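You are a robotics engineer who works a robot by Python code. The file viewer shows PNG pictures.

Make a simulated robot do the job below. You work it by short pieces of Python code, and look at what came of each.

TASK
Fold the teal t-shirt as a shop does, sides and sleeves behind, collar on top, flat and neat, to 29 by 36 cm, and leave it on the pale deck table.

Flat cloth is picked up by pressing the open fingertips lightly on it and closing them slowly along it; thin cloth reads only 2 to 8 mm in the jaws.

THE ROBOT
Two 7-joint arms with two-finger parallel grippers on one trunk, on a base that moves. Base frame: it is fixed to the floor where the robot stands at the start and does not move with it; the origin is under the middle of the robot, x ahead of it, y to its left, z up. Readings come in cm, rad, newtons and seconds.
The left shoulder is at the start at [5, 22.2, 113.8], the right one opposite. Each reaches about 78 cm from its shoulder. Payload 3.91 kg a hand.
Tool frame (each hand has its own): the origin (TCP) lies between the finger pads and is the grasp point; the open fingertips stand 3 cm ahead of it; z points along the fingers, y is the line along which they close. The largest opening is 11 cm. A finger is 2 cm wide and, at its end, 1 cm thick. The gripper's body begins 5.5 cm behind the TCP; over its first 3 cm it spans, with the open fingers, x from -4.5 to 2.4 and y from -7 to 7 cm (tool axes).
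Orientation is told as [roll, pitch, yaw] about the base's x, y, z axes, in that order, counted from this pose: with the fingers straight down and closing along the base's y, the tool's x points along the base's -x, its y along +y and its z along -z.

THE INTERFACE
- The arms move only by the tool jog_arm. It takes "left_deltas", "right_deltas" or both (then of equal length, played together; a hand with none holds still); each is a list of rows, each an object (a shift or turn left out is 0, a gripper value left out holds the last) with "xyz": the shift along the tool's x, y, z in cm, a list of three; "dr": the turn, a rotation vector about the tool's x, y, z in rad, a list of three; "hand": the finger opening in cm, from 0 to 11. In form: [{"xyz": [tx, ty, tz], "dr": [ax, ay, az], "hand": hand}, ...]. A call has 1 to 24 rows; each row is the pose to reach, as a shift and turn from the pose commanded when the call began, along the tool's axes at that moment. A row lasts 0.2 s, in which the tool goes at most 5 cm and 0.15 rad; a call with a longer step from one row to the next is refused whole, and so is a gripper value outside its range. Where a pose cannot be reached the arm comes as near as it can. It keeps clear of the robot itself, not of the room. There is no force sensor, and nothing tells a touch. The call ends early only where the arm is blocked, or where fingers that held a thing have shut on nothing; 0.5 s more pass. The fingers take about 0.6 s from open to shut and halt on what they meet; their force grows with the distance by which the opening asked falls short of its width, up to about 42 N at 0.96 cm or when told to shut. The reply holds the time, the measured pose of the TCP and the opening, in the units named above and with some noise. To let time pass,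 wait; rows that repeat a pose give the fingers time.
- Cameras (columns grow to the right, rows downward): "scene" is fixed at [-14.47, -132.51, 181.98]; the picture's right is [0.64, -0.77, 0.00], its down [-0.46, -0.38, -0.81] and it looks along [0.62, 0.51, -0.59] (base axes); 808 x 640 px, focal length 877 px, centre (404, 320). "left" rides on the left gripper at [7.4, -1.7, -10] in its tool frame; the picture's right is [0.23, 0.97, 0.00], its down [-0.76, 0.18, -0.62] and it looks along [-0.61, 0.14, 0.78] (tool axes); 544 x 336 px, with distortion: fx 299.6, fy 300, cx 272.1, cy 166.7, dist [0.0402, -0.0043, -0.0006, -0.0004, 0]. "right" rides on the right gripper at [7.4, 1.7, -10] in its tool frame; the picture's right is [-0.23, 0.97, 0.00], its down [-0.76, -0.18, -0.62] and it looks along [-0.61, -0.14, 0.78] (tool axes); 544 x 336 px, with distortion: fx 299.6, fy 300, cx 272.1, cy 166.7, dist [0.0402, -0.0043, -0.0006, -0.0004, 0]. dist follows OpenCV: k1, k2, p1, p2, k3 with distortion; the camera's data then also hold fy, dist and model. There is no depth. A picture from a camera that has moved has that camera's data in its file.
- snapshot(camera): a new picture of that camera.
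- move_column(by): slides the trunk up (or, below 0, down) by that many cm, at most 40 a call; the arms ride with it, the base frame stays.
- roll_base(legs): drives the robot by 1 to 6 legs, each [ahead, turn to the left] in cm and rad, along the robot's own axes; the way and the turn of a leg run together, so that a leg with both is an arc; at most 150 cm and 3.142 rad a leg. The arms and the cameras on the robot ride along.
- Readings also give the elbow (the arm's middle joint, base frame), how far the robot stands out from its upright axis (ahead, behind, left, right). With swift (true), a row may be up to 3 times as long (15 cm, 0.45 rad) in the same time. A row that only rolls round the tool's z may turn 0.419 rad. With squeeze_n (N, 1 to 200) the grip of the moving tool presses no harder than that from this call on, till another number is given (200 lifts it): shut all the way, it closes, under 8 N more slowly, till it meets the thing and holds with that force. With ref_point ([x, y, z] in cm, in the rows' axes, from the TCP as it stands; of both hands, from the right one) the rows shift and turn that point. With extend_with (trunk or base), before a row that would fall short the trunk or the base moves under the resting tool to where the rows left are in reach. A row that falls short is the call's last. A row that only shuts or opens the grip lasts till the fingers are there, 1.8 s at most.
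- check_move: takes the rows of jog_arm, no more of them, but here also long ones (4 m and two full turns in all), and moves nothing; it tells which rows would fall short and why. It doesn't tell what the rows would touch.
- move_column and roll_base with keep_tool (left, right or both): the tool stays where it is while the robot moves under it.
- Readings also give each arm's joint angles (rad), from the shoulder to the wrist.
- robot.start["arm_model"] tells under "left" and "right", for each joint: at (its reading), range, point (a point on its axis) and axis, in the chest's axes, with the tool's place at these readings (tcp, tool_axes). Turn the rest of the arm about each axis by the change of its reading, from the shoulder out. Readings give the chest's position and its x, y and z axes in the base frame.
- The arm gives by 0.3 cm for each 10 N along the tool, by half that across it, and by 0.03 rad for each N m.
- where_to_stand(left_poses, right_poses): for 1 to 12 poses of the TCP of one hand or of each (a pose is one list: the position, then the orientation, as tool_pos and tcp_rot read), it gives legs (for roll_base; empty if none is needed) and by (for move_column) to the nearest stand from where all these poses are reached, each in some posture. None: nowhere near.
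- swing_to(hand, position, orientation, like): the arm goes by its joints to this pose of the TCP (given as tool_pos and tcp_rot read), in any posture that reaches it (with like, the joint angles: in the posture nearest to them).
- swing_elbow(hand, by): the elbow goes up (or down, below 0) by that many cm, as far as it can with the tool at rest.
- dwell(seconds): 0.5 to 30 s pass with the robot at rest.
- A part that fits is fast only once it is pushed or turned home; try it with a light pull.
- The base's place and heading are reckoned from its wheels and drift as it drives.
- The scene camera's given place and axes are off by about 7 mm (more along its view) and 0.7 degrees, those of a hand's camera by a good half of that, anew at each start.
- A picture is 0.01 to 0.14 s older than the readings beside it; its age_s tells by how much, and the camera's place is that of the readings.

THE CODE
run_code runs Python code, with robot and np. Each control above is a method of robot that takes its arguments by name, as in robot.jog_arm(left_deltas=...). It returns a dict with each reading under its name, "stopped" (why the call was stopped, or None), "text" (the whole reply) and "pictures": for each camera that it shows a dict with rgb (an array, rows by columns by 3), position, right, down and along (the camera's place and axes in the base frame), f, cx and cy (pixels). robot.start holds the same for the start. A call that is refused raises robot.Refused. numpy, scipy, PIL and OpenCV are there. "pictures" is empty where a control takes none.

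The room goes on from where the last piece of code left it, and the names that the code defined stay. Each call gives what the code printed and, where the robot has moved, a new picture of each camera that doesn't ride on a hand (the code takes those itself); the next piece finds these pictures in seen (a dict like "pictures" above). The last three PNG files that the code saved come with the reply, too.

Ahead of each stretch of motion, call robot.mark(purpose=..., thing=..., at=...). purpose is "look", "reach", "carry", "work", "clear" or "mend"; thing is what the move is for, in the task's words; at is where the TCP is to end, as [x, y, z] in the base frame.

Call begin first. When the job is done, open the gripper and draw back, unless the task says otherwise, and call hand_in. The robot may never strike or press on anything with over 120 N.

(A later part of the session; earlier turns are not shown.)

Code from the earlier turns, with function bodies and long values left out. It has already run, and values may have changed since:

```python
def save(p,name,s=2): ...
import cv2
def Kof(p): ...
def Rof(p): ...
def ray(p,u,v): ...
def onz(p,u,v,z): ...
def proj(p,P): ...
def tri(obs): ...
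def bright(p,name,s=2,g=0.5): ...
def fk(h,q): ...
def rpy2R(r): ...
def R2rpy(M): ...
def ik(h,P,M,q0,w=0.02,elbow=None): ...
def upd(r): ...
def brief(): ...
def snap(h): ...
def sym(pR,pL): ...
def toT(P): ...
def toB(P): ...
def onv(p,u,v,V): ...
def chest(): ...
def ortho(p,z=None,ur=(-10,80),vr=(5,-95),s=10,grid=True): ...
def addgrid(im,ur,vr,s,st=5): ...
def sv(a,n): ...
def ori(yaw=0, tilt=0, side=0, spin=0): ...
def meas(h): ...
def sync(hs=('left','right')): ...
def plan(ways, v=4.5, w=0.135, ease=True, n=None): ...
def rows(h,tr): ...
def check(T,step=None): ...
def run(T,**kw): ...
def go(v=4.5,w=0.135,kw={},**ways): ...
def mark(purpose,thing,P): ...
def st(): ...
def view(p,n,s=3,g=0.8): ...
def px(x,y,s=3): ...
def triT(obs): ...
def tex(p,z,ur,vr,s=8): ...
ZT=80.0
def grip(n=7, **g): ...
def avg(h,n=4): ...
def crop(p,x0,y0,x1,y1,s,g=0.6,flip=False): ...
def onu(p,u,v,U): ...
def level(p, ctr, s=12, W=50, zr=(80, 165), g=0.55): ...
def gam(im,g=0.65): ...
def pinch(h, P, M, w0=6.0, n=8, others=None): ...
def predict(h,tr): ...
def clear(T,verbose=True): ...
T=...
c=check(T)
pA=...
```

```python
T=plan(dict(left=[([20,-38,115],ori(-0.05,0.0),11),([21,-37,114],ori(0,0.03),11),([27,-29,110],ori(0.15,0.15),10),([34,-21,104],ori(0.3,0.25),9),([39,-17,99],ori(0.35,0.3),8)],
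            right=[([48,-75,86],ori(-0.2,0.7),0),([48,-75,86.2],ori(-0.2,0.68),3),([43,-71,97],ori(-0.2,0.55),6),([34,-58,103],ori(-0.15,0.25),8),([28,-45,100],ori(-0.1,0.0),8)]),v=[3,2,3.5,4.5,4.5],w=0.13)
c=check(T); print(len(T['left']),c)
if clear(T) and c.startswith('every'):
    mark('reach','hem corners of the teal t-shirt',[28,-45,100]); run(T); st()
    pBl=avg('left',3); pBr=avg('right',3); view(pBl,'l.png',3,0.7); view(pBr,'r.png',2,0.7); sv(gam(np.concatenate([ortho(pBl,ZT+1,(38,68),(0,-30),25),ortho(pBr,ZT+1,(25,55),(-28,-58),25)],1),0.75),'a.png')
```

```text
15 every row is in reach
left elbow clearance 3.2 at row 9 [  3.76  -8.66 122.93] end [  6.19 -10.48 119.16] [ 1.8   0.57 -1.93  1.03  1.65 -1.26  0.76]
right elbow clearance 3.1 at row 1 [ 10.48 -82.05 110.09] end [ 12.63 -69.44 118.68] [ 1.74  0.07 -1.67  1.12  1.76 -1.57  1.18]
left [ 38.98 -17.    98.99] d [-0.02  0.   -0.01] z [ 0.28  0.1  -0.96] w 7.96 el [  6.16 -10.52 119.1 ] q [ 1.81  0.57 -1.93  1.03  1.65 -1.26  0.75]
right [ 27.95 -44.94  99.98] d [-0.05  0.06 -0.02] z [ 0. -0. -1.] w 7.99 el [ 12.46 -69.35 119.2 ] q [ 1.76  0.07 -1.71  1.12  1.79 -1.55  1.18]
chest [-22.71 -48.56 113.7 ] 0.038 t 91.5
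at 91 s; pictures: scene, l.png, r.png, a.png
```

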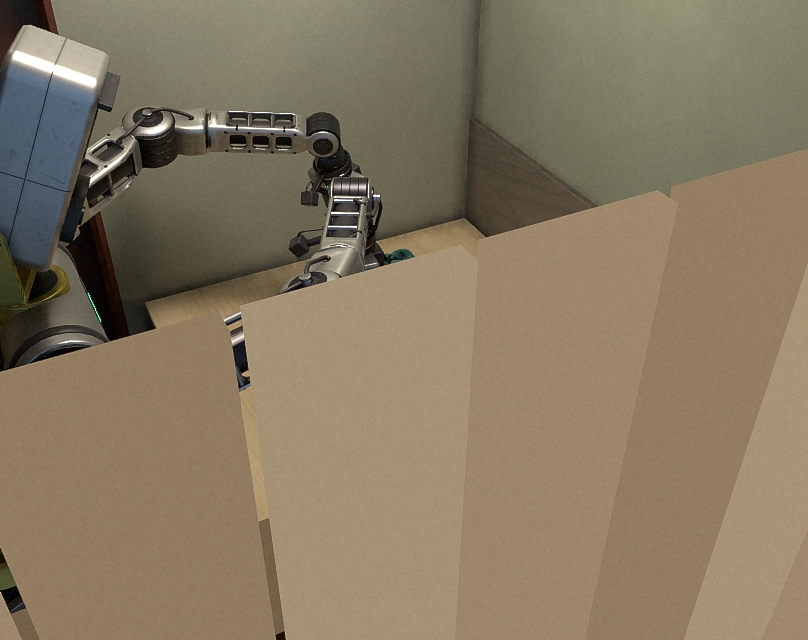

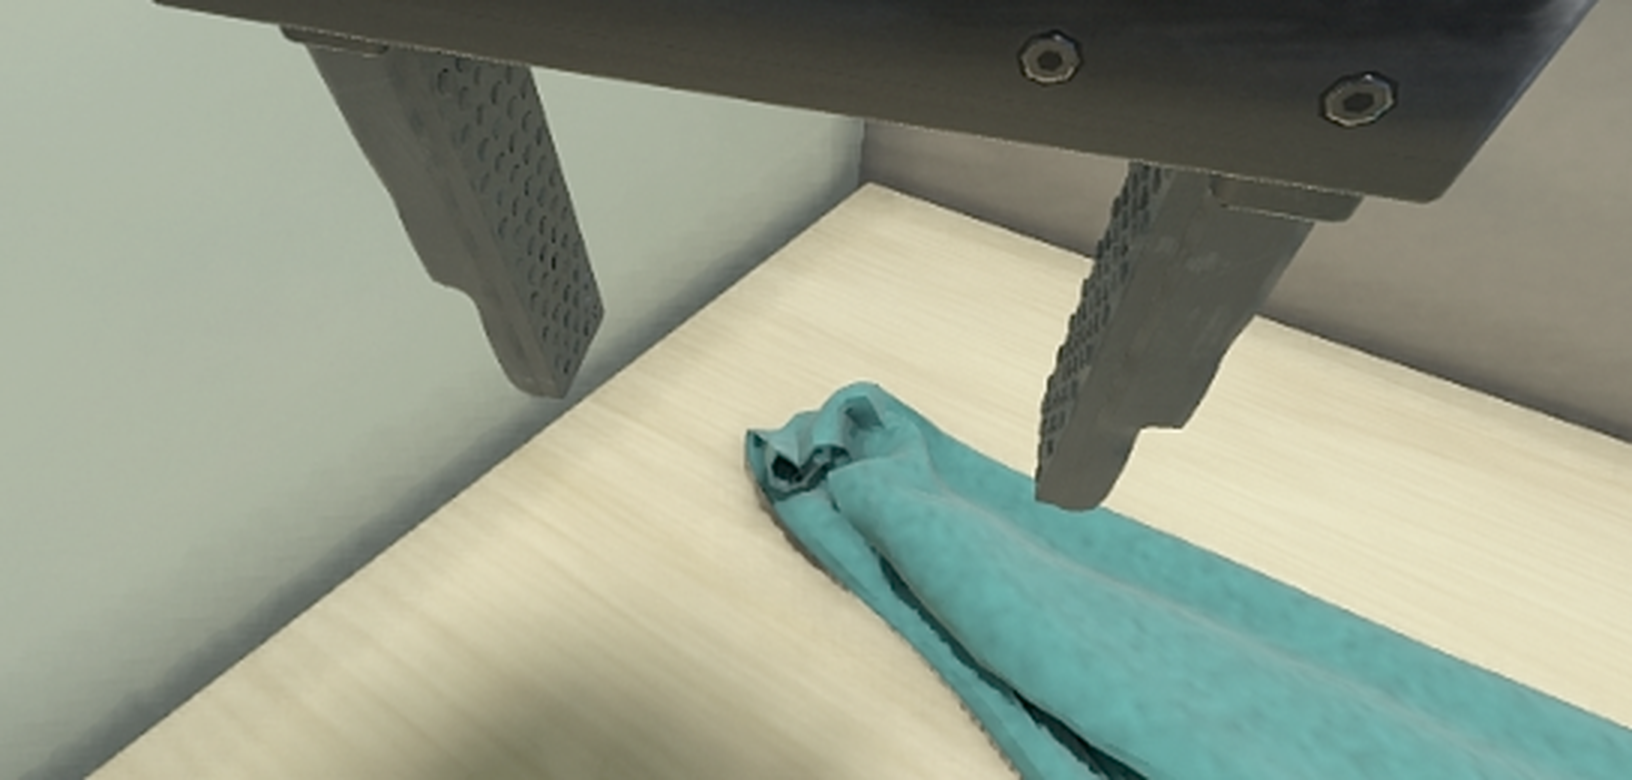

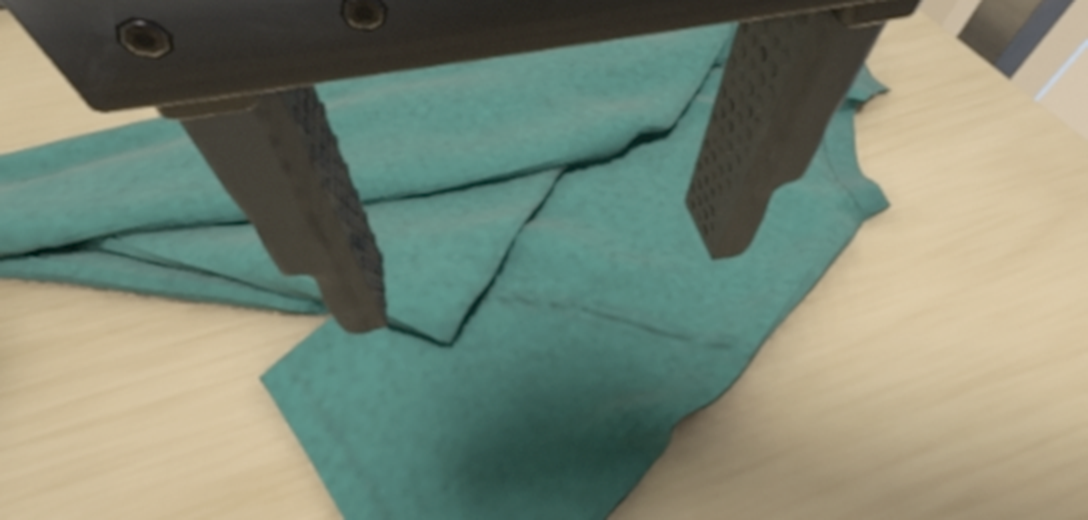

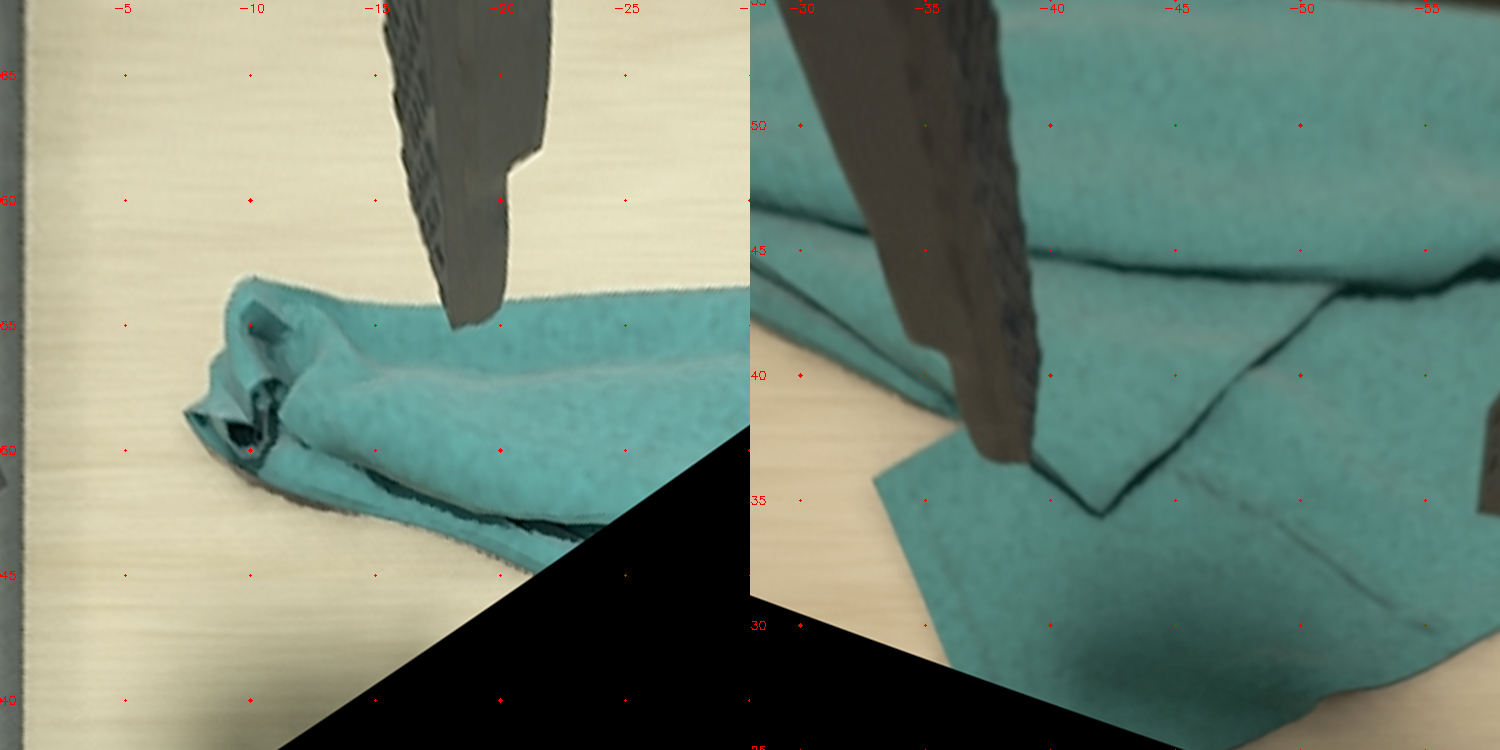

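```python
def orthopt(p,u,v,z): return tuple(proj(p,toB([u,v,z]))[0])
print('B',triT([(pA,*px(881,458)),(pBr,*px(451,345,2))]),'cuff',triT([(pA,*px(724,418)),(pBr,*px(262,377,2))]),'neck',triT([(pA,*px(1396,518)),(pBr,*px(889,206,2))]))
M=ori(-0.05); G=[36.2,-41.9,83.25]
T=plan(dict(right=[([35.5,-42,88],M,7.3),([36.2,-41.9,84.8],M,7.2),(G,M,7.2)]),v=[4,2.5,0.7])
print(check(T)); clear(T)
mark('reach','hem corner of the teal t-shirt',G); run(T); st()
view(snap('right'),'r.png',3,0.5)
```

```text
B (array([ 38.54, -41.89,  72.24]), [0.12, 0.12]) cuff (array([ 37.58, -31.87,  77.29]), [0.15, 0.15]) neck (array([ 33.91, -67.92,  81.81]), [0.13, 0.13])
right hand would fall short: row 4, 5, 6, 7, 8, 9 (row 4: the arm is stretched; short by 1.0 cm and 0.0 rad; no clear posture reaches the last pose from here; it does with the base 10.0 cm ahead and 0.0 to the left; it does with the tool turned by [0.157, -0.506, 0.0] rad about the base axes; with extend_with the robot looks for a place from which the rows are in reach)
right elbow clearance 19.0 at row 0 [ 12.61 -67.98 118.07] end [  8.98 -56.61 108.05] [ 1.37 -0.38 -1.77  0.14  1.67 -1.33  0.62]
OFF right 7.269601917746092 0.006999999999999894
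time_s: 92.9
left_tool_pos: [90.33, -33.39, 99.02]
left_tcp_rot: [0.003, -0.3, -0.085]
left_width: 7.96
left_joint angles: [1.806, 0.574, -1.925, 1.028, 1.651, -1.262, 0.75]
left_elbow: [63.2, -13.8, 119.1]
right_tool_pos: [75.64, -54.5, 90.29]
right_tcp_rot: [0.0, 0.0, -0.487]
right_width: 7.4
right_joint angles: [1.504, -0.361, -1.735, 0.204, 1.695, -1.484, 0.665]
right_elbow: [47.0, -57.6, 111.6]
right hand out of reach, approached as far as the arm can: row 4 (row 4: the arm is stretched; short by 1.0 cm and 0.0 rad)
right joints allow a turn about the tool's z of: [2.269, -3.665]
trunk travel left (down, up): [-38.0, 10.3]
robot x, y, heading: [20.77, -36.02, -0.392]
stands out: [66.0, 29.0, 44.0, 29.0]
chest position: [21.1, -36.35, 113.7]
chest axes: [[0.9255, -0.3788, 0.0], [0.3788, 0.9255, 0.0002], [0.0, -0.0002, 1.0]]
left [ 38.99 -17.02  99.02] d [-0.01 -0.02  0.02] z [ 0.28  0.1  -0.96] w 7.96 el [  6.16 -10.52 119.1 ] q [ 1.81  0.57 -1.93  1.03  1.65 -1.26  0.75]
right [ 34.44 -42.33  90.29] d [0. 0. 0.] z [ 0.  0. -1.] w 7.4 el [  9.7  -57.09 111.6 ] q [ 1.5  -0.36 -1.74  0.2   1.7  -1.48  0.67]
chest [-22.7  -48.57 113.7 ] 0.038 t 92.9
at 93 s; pictures: scene, r.png
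```

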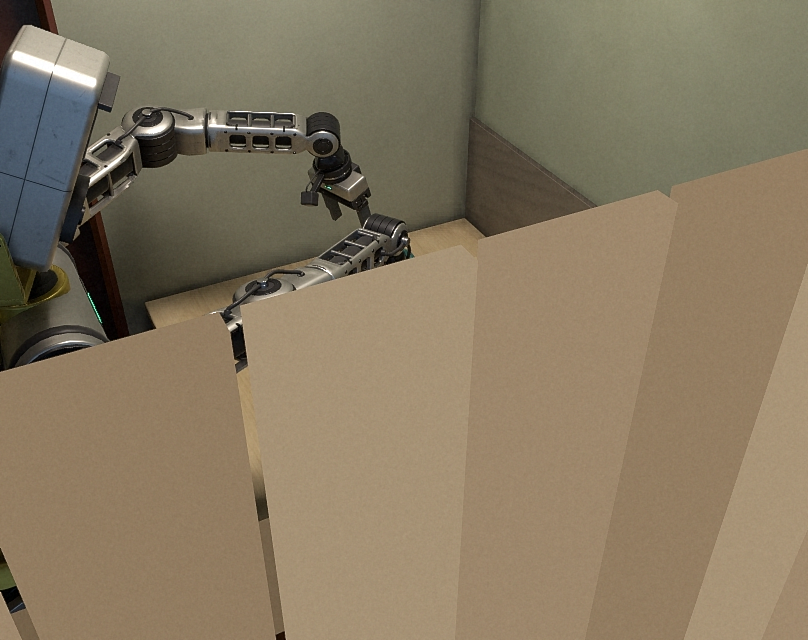

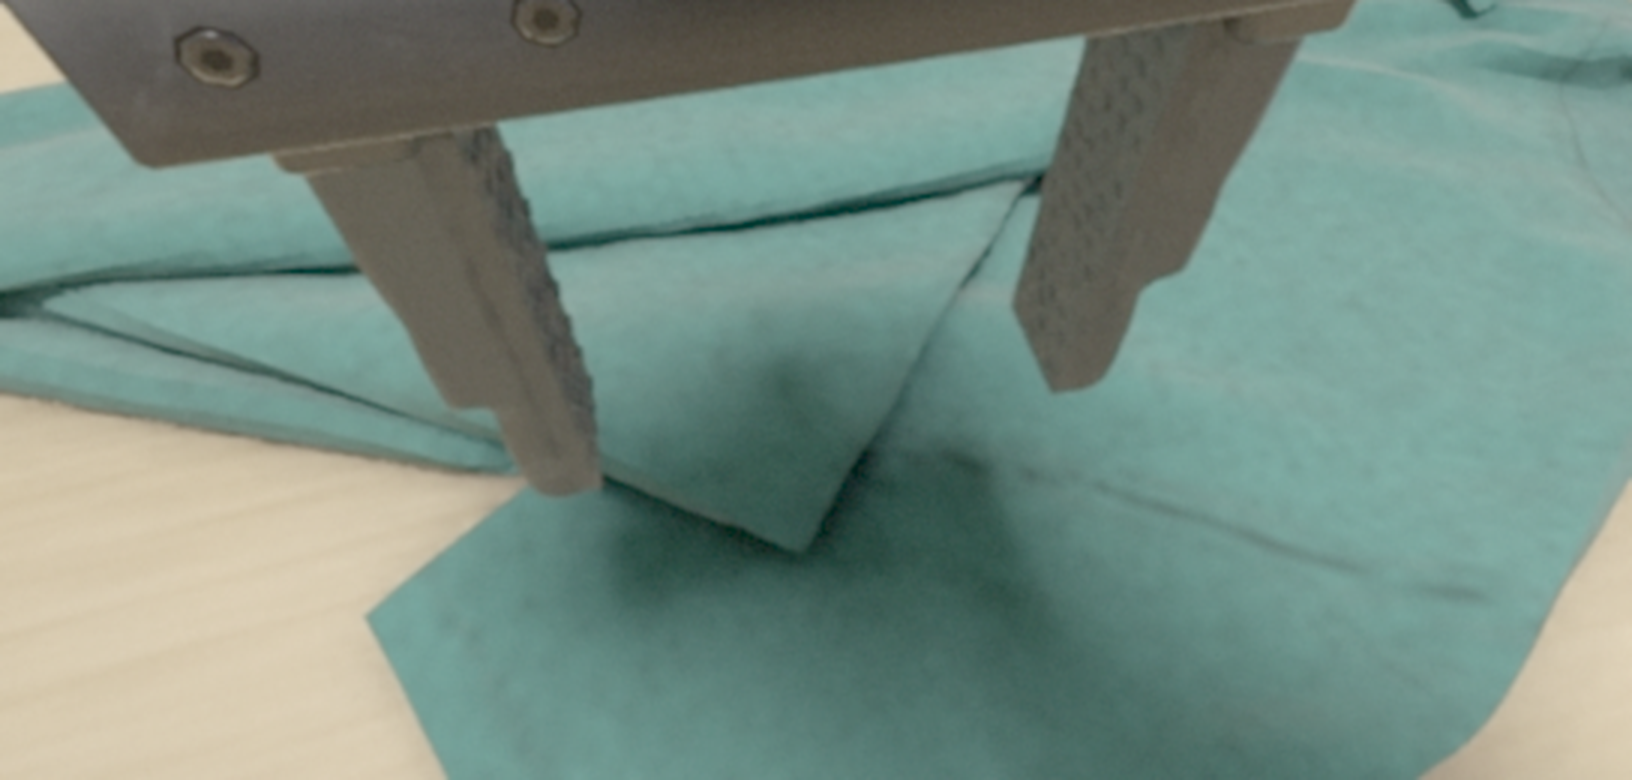

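```python
pCr=snap('right')
def gp(p,x,y,z,s=3): return toT(onz(p,*px(x,y,s),z))
for z in(80.5,81,81.5): print(gp(pCr,803,553,z),gp(pBr,451,345,z,2),gp(pA,881,458,z),'|',gp(pCr,367,617,z),gp(pBr,262,377,z,2),gp(pA,724,418,z))
def tip(u,v,h,M):
    # TCP such that the fingertips' middle is over (u,v) and their lowest edge h above the table
    z=M[:,2]; P=np.array([u,v,ZT+h])-3*z; P[2]+=0.9*abs(M[2,0]); return P
def do(T,purpose,thing,force=False,**kw):
    c=check(T); ok=clear(T)
    if not c.startswith('every'): print(c)
    if (ok or force) and c.startswith('every'):
        h=list(T)[-1]; mark(purpose,thing,T[h][-1][0]); r=run(T,**kw); st(); return r
    print('NOT RUN'); return False
M=ori(0.0,0.45); G=tip(36.3,-42.1,0.25,M)
T=plan(dict(right=[(tip(36,-42.1,3,M),M,7.2),(tip(36.3,-42.1,1.5,M),M,7.2),(G,M,7.2)]),v=[3,1.5,0.6])
do(T,'reach','hem corner of the teal t-shirt')
view(snap('right'),'r.png',3,0.45)
```

```text
[ 34.71 -42.02  80.5 ] [ 34.58 -42.07  80.5 ] [ 34.28 -41.66  80.5 ] | [ 36.07 -32.72  80.5 ] [ 36.07 -32.86  80.5 ] [ 35.64 -32.51  80.5 ]
[ 34.52 -41.97  81.  ] [ 34.35 -42.07  81.  ] [ 34.02 -41.66  81.  ] | [ 35.84 -32.9   81.  ] [ 35.81 -33.02  81.  ] [ 35.37 -32.61  81.  ]
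[ 34.33 -41.92  81.5 ] [ 34.11 -42.08  81.5 ] [ 33.76 -41.65  81.5 ] | [ 35.62 -33.09  81.5 ] [ 35.55 -33.18  81.5 ] [ 35.09 -32.7   81.5 ]
right elbow clearance 18.1 at row 3 [ 12.62 -65.73 112.23] end [ 12.36 -65.05 110.45] [ 1.49 -0.08 -1.96  0.97  1.26 -1.03  1.29]
left [ 38.97 -16.99  99.02] d [-0.03  0.01  0.02] z [ 0.28  0.1  -0.96] w 7.96 el [  6.16 -10.52 119.1 ] q [ 1.81  0.57 -1.93  1.03  1.65 -1.26  0.75]
right [ 35.   -42.12  83.34] d [ 0.01 -0.02 -0.  ] z [ 0.43  0.   -0.9 ] w 7.09 el [ 12.35 -64.78 111.  ] q [ 1.51 -0.09 -2.01  0.97  1.3  -1.01  1.3 ]
chest [-22.71 -48.55 113.73] 0.038 t 95.0
at 95 s; pictures: scene, r.png
```

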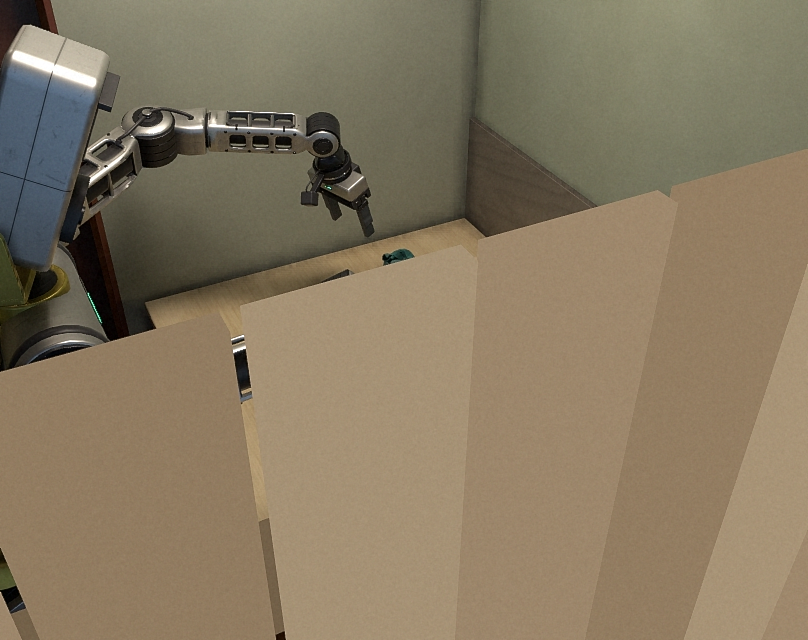

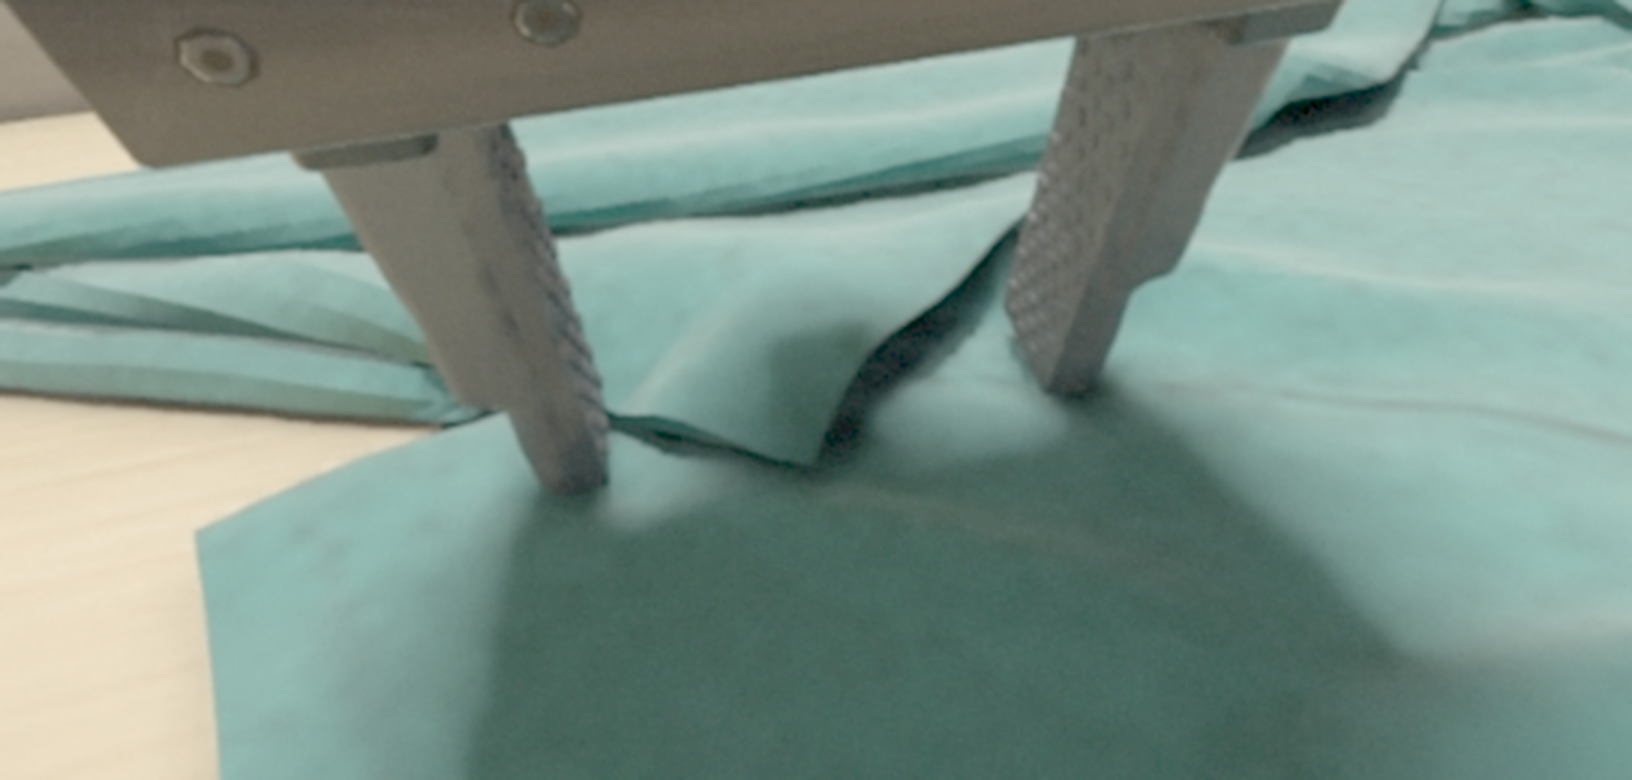

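```python
pDr=avg('right',4)
print('B',triT([(pDr,*px(812,464)),(pCr,*px(803,553)),(pBr,*px(451,345,2))]))
print('cuff',triT([(pDr,*px(197,533)),(pCr,*px(367,617)),(pBr,*px(262,377,2))]))
def texx(p,z,ur,vr,s=20):
    g=cv2.cvtColor(ortho(p,z,ur,vr,s,False),cv2.COLOR_RGB2GRAY).astype(np.float32)
    return cv2.GaussianBlur(g,(0,0),1.5)-cv2.GaussianBlur(g,(0,0),7)
for ur,vr in(((32,36),(-48,-52)),):
    print([(round(float(z),1),round(float(np.corrcoef(texx(pDr,z,ur,vr).ravel(),texx(pCr,z,ur,vr).ravel())[0,1]),2)) for z in np.arange(79.8,82,0.2)])
sv(crop(pDr,170,70,380,200,7,0.45,True),'a.png')
```

```text
B (array([ 34.56, -41.89,  80.78]), [0.28, 0.1, 0.2])
cuff (array([ 35.8 , -32.96,  81.04]), [0.03, 0.05, 0.06])
[(79.8, 0.15), (80.0, 0.09), (80.2, 0.02), (80.4, 0.39), (80.6, 0.72), (80.8, 0.21), (81.0, -0.08), (81.2, 0.12), (81.4, 0.04), (81.6, -0.09), (81.8, -0.08), (82.0, -0.06)]
at 95 s; pictures: a.png
```

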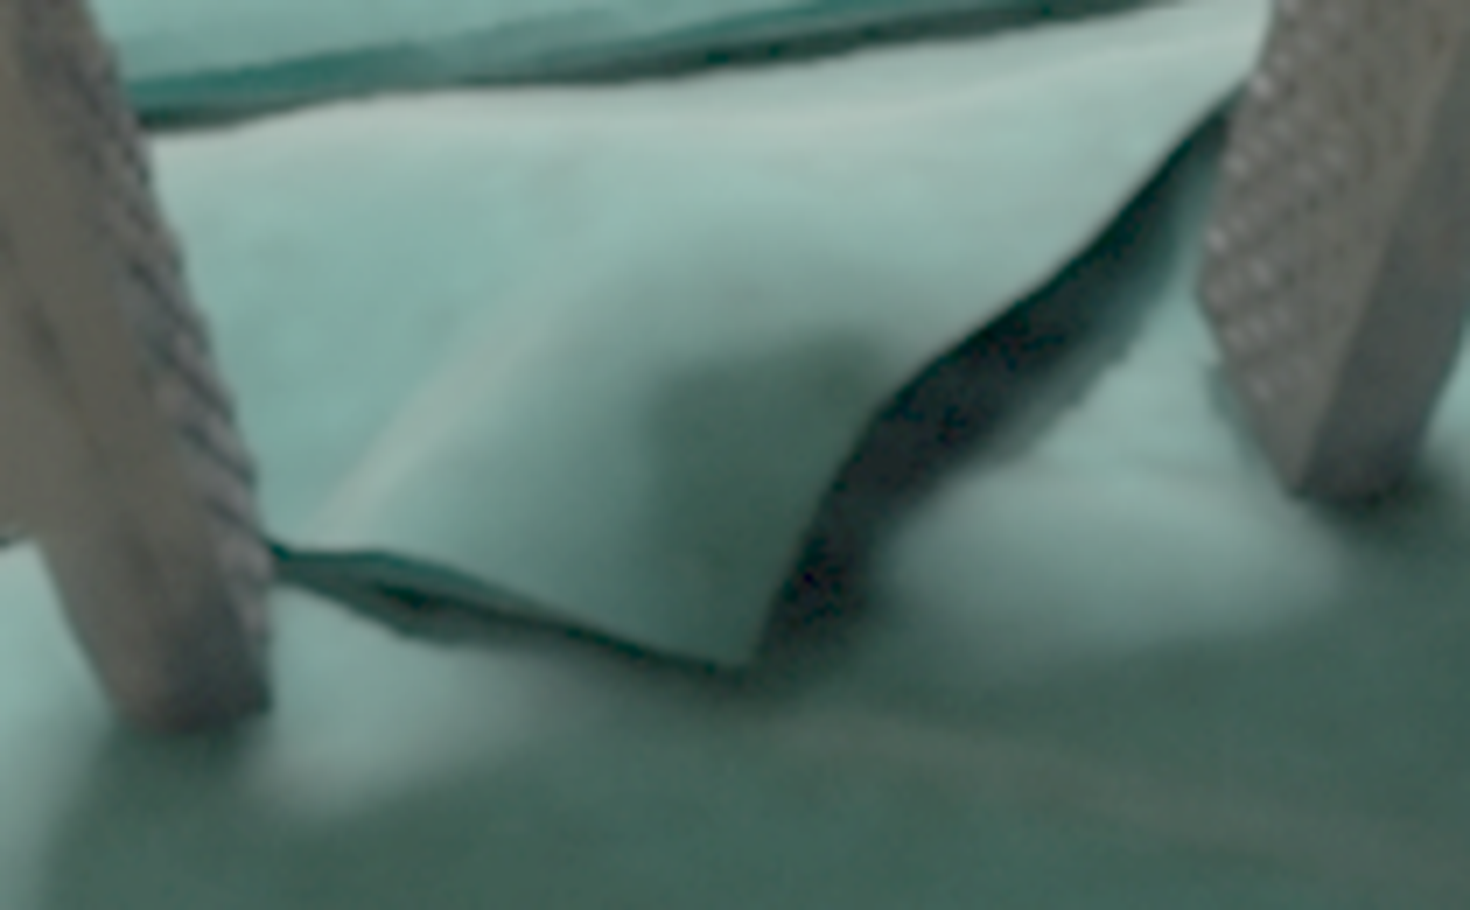

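```python
M=ori(0.0,0.45); G0=tip(36.5,-42.1,0.75,M); G=tip(37.3,-42.1,0.7,M)
T={'right':[(G0,M,7.0)]+[(G0+(G-G0)*min(1,(i+1)/4)+np.array([0.04*i,0,0]),M,g) for i,g in enumerate((6,5,4,3,2,1,0,0,0))]}
do(T,'work','hem corner of the teal t-shirt')
view(snap('right'),'r.png',2,0.45)
T=plan(dict(right=[([34.5,-43,89],None,0)]),v=2.5)
do(T,'work','hem corner of the teal t-shirt')
view(snap('right'),'r2.png',2,0.45)
```

```text
right elbow clearance 18.6 at row 0 [ 12.38 -64.79 111.3 ] end [ 12.19 -64.1  110.78] [ 1.5  -0.11 -1.99  0.89  1.33 -1.01  1.23]
left [ 38.98 -16.99  99.01] d [-0.02  0.01  0.01] z [ 0.28  0.1  -0.96] w 7.96 el [  6.16 -10.52 119.1 ] q [ 1.81  0.57 -1.93  1.03  1.65 -1.26  0.75]
right [ 36.31 -42.13  83.82] d [-0.01 -0.03  0.03] z [ 0.43  0.   -0.9 ] w 0.47 el [ 12.19 -64.2  110.7 ] q [ 1.5  -0.11 -1.99  0.89  1.33 -1.01  1.22]
chest [-22.7  -48.55 113.72] 0.038 t 97.6
right elbow clearance 18.0 at row 3 [ 12.83 -67.06 114.75] end [ 12.83 -67.06 114.75] [ 1.63 -0.01 -1.96  1.13  1.34 -1.09  1.31]
left [ 38.98 -16.99  99.  ] d [-0.02  0.01  0.  ] z [ 0.28  0.1  -0.96] w 7.96 el [  6.16 -10.52 119.1 ] q [ 1.8   0.57 -1.93  1.03  1.65 -1.26  0.75]
right [ 34.48 -42.98  89.07] d [-0.02  0.02  0.07] z [ 0.43  0.   -0.9 ] w 0.47 el [ 12.81 -66.99 115.  ] q [ 1.64 -0.02 -1.97  1.13  1.35 -1.09  1.32]
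chest [-22.7  -48.55 113.81] 0.038 t 98.8
at 99 s; pictures: scene, r.png, r2.png
```

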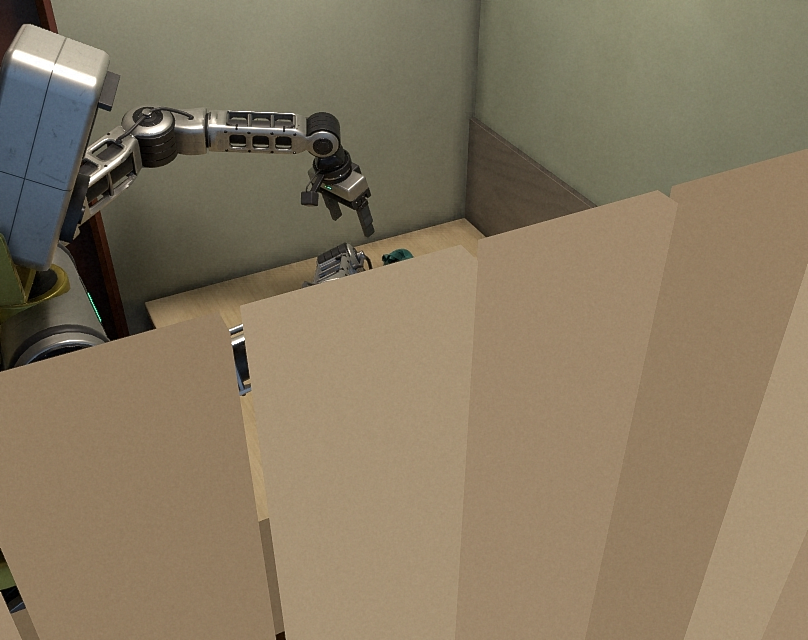

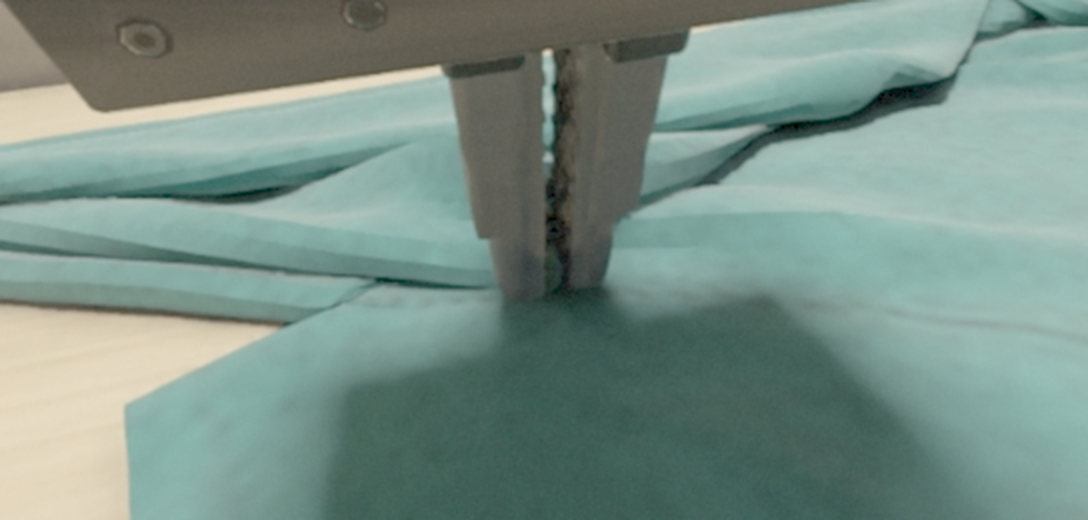

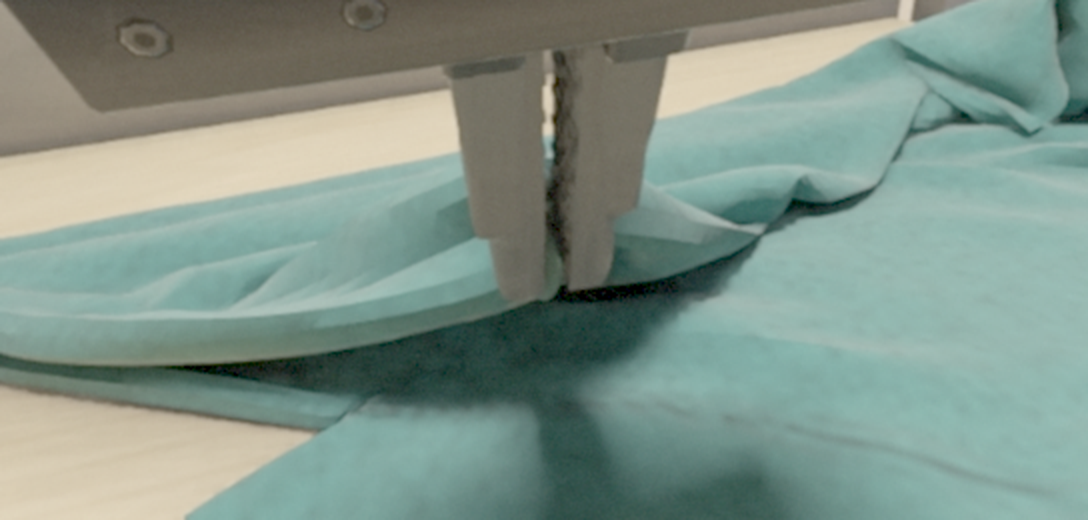

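```python
T=plan(dict(left=[([35,-19,100],ori(0.25,0.2),8),([30,-22,100],ori(0.2,0.1),8)],right=[([33,-45,99],ori(0,0.45),0),([27,-53,107],ori(0.1,0.45),0)]),v=3)
do(T,'work','hem of the teal t-shirt')
pEl=avg('left',3); view(pEl,'l.png',3,0.65); view(snap('right'),'r.png',2,0.5); sv(gam(ortho(pEl,ZT+1,(30,60),(-5,-40),25),0.7),'a.png')
```

```text
left elbow clearance 1.9 at row 9 [  3.52  -7.41 120.74] end [  3.52  -7.41 120.74] [ 1.89  0.7  -1.91  1.41  1.76 -1.42  0.82]
right elbow clearance 17.5 at row 9 [  8.58 -80.78 125.72] end [  8.58 -80.78 125.72] [ 2.03  0.45 -1.8   1.75  1.55 -1.33  1.24]
left [ 30.07 -21.99  99.96] d [ 0.07  0.01 -0.04] z [ 0.1   0.02 -1.  ] w 7.96 el [  3.54  -7.43 120.7 ] q [ 1.89  0.7  -1.91  1.41  1.76 -1.42  0.82]
right [ 26.94 -52.95 106.94] d [-0.06  0.05 -0.06] z [ 0.43  0.04 -0.9 ] w 0.47 el [  8.5  -80.63 125.9 ] q [ 2.04  0.45 -1.81  1.75  1.55 -1.32  1.25]
chest [-22.68 -48.54 113.75] 0.038 t 101.4
at 102 s; pictures: scene, l.png, r.png, a.png
```

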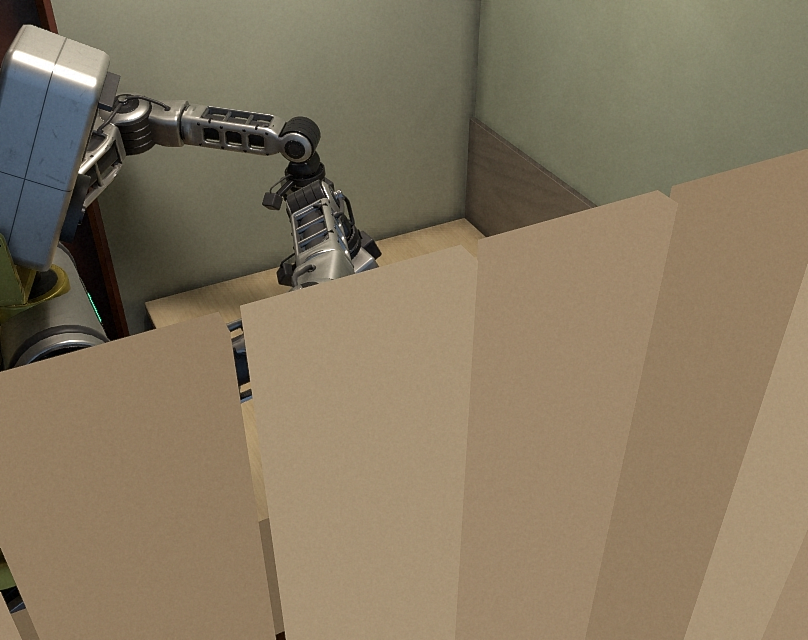

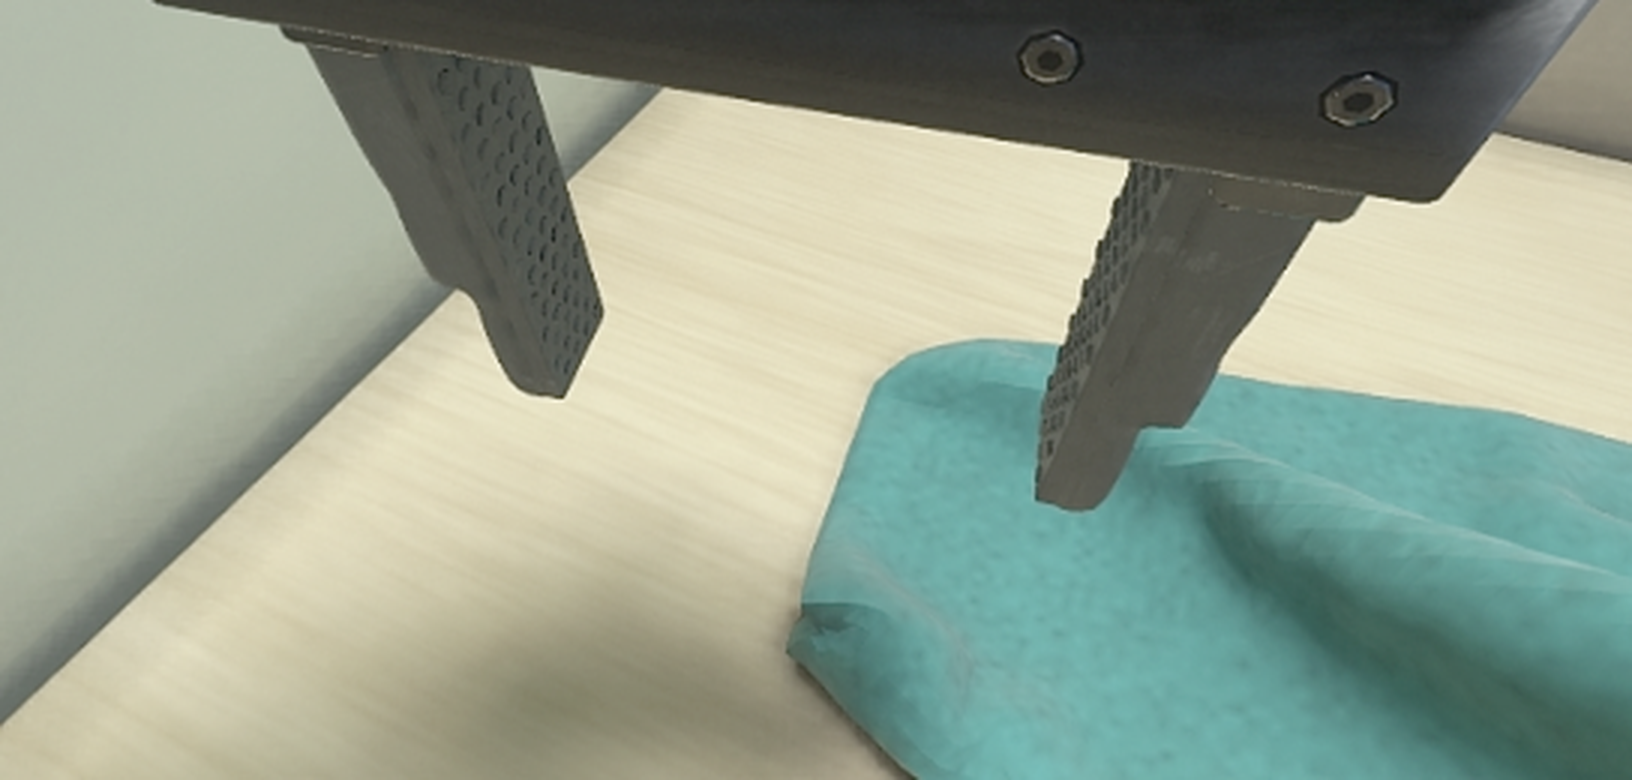

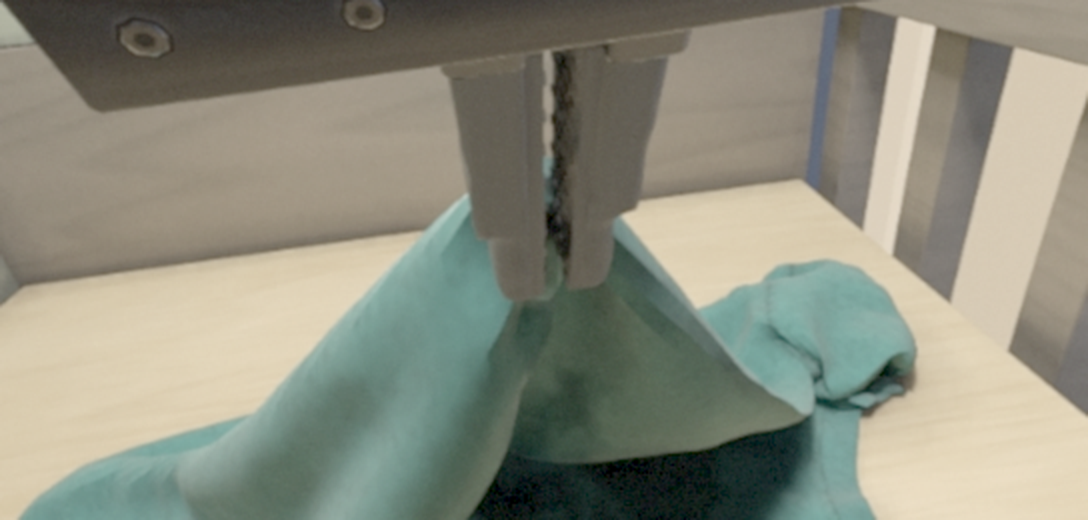

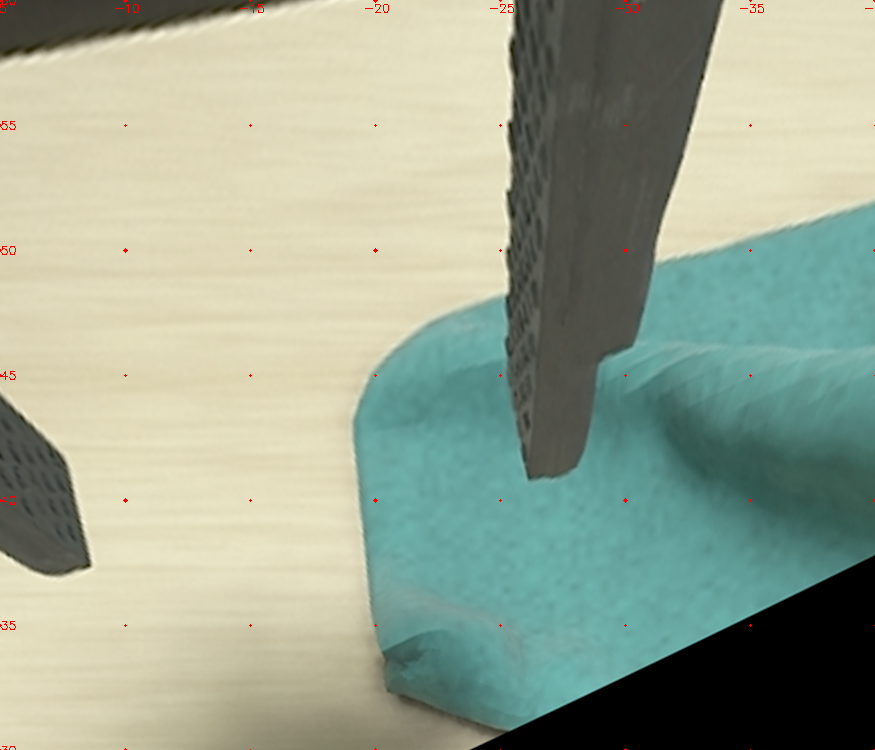

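```python
T=plan(dict(left=[([18,-30,104],ori(-0.1,0.1),9),([10,-31,104],ori(-0.35,0.15),10)],right=[([32,-53,113],ori(0.1,0.6),0),([38,-54,118],ori(0.1,0.8),0)]),v=3.5)
do(T,'work','hem of the teal t-shirt')
pFl=avg('left',3); view(pFl,'l.png',3,0.6); view(snap('right'),'r.png',2,0.5)
```

```text
left elbow clearance -2.6 at row 8 [ -2.5   -2.89 123.24] end [ -2.5   -2.89 123.24] [ 2.1   0.92 -1.78  2.29  1.83 -1.44  0.95]
right elbow clearance 17.8 at row 0 [  8.41 -80.77 126.07] end [  8.11 -78.93 127.92] [ 2.11  0.39 -1.79  1.41  1.39 -1.19  1.03]
NOT RUN
at 102 s; pictures: scene, l.png, r.png
```

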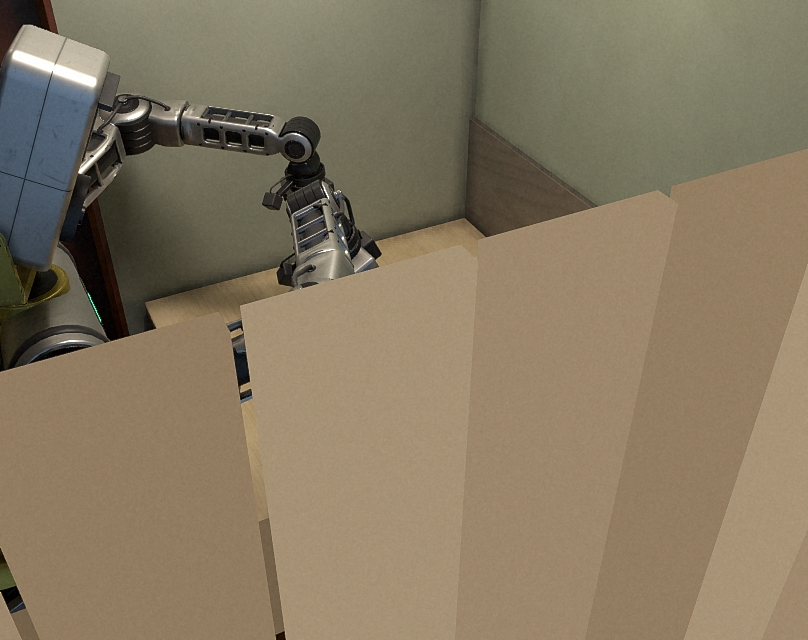

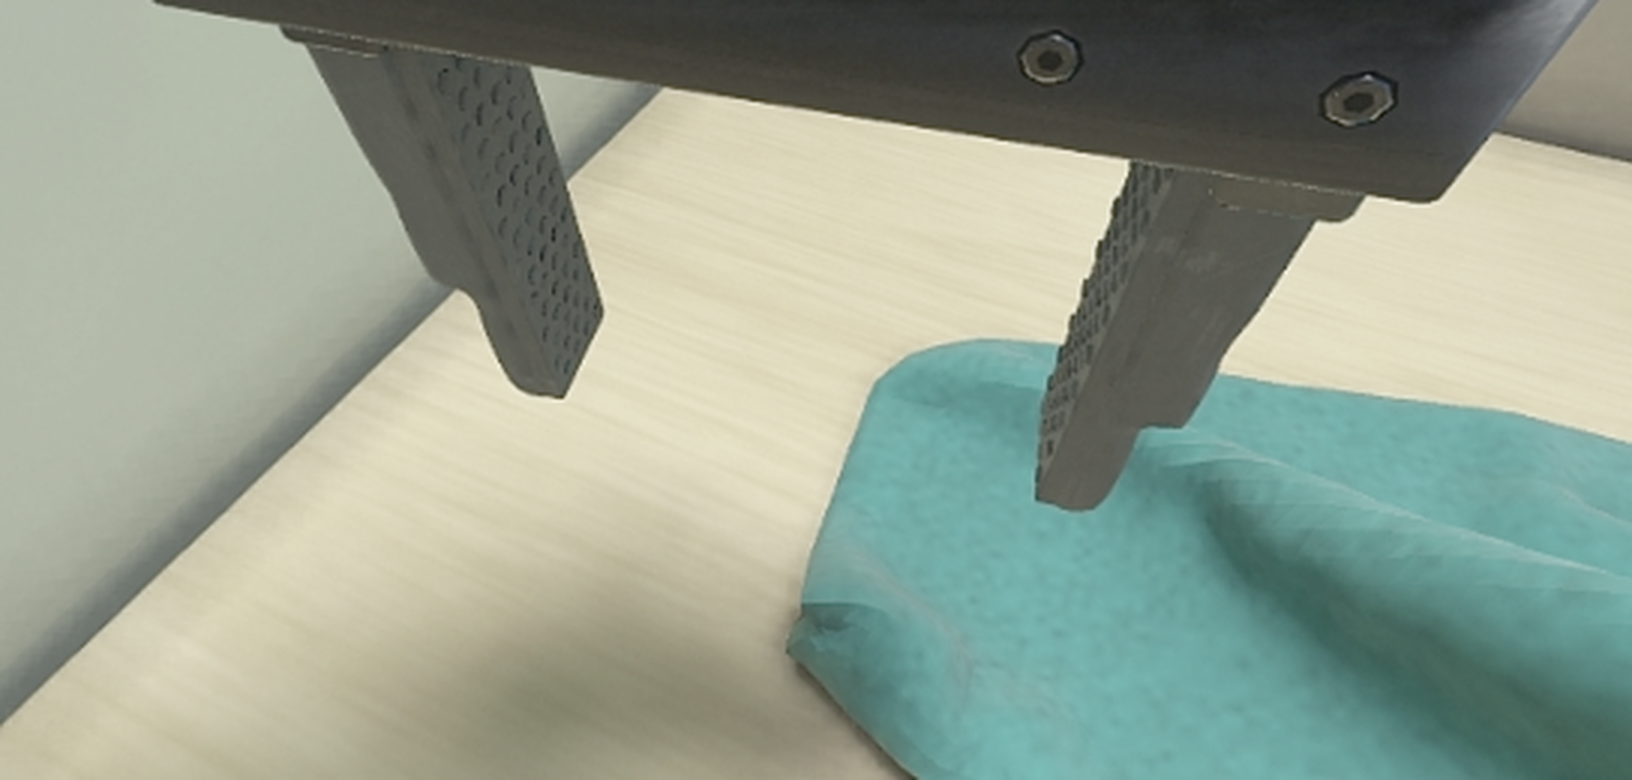

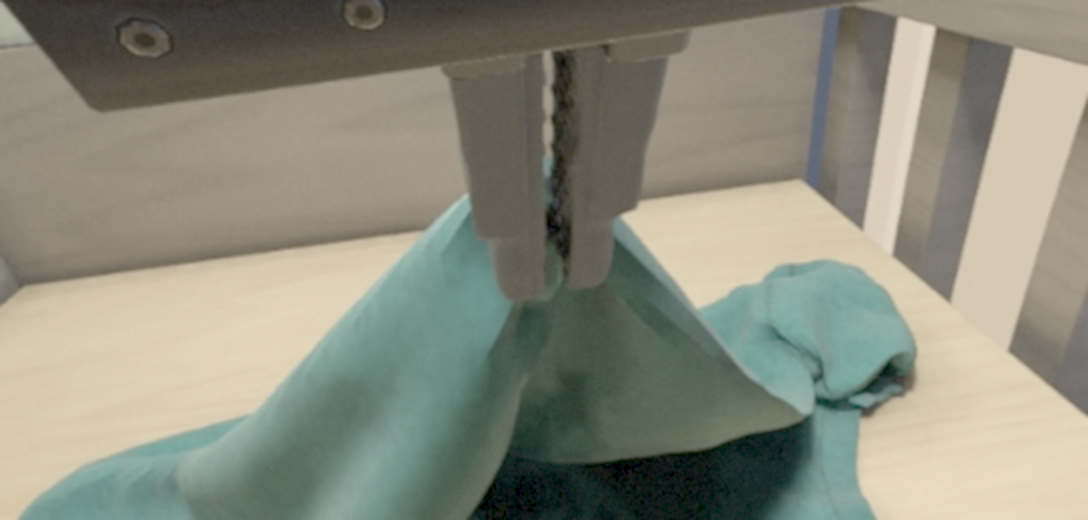

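```python
T=plan(dict(left=[([22,-34,103],ori(0.1,0.1),9),([13,-40,104],ori(0.05,0.05),10)],right=[([35,-55,112],ori(0.15,0.65),0),([45,-55,115],ori(0.2,0.9),0)]),v=3.5)
do(T,'work','hem of the teal t-shirt')
pFl=avg('left',3); view(pFl,'l.png',3,0.6); view(snap('right'),'r.png',2,0.5)
```

```text
left elbow clearance 2.2 at row 0 [  3.65  -7.69 121.08] end [  4.79 -12.28 126.  ] [ 2.06  0.51 -1.78  2.    1.92 -1.43  1.44]
right elbow clearance 17.2 at row 8 [ 10.02 -78.25 124.38] end [ 10.02 -78.25 124.38] [ 1.97  0.37 -1.8   1.2   1.32 -0.94  0.84]
left [ 12.95 -40.03 103.97] d [-0.05 -0.03 -0.03] z [ 0.05  0.   -1.  ] w 9.85 el [  4.76 -12.26 126.  ] q [ 2.06  0.51 -1.78  2.    1.92 -1.43  1.44]
right [ 44.93 -55.04 115.02] d [-0.07 -0.04  0.02] z [ 0.77  0.15 -0.62] w 0.47 el [ 10.1  -78.35 124.1 ] q [ 1.96  0.37 -1.78  1.21  1.29 -0.96  0.85]
chest [-22.7  -48.55 113.77] 0.038 t 104.5
at 105 s; pictures: scene, l.png, r.png
```

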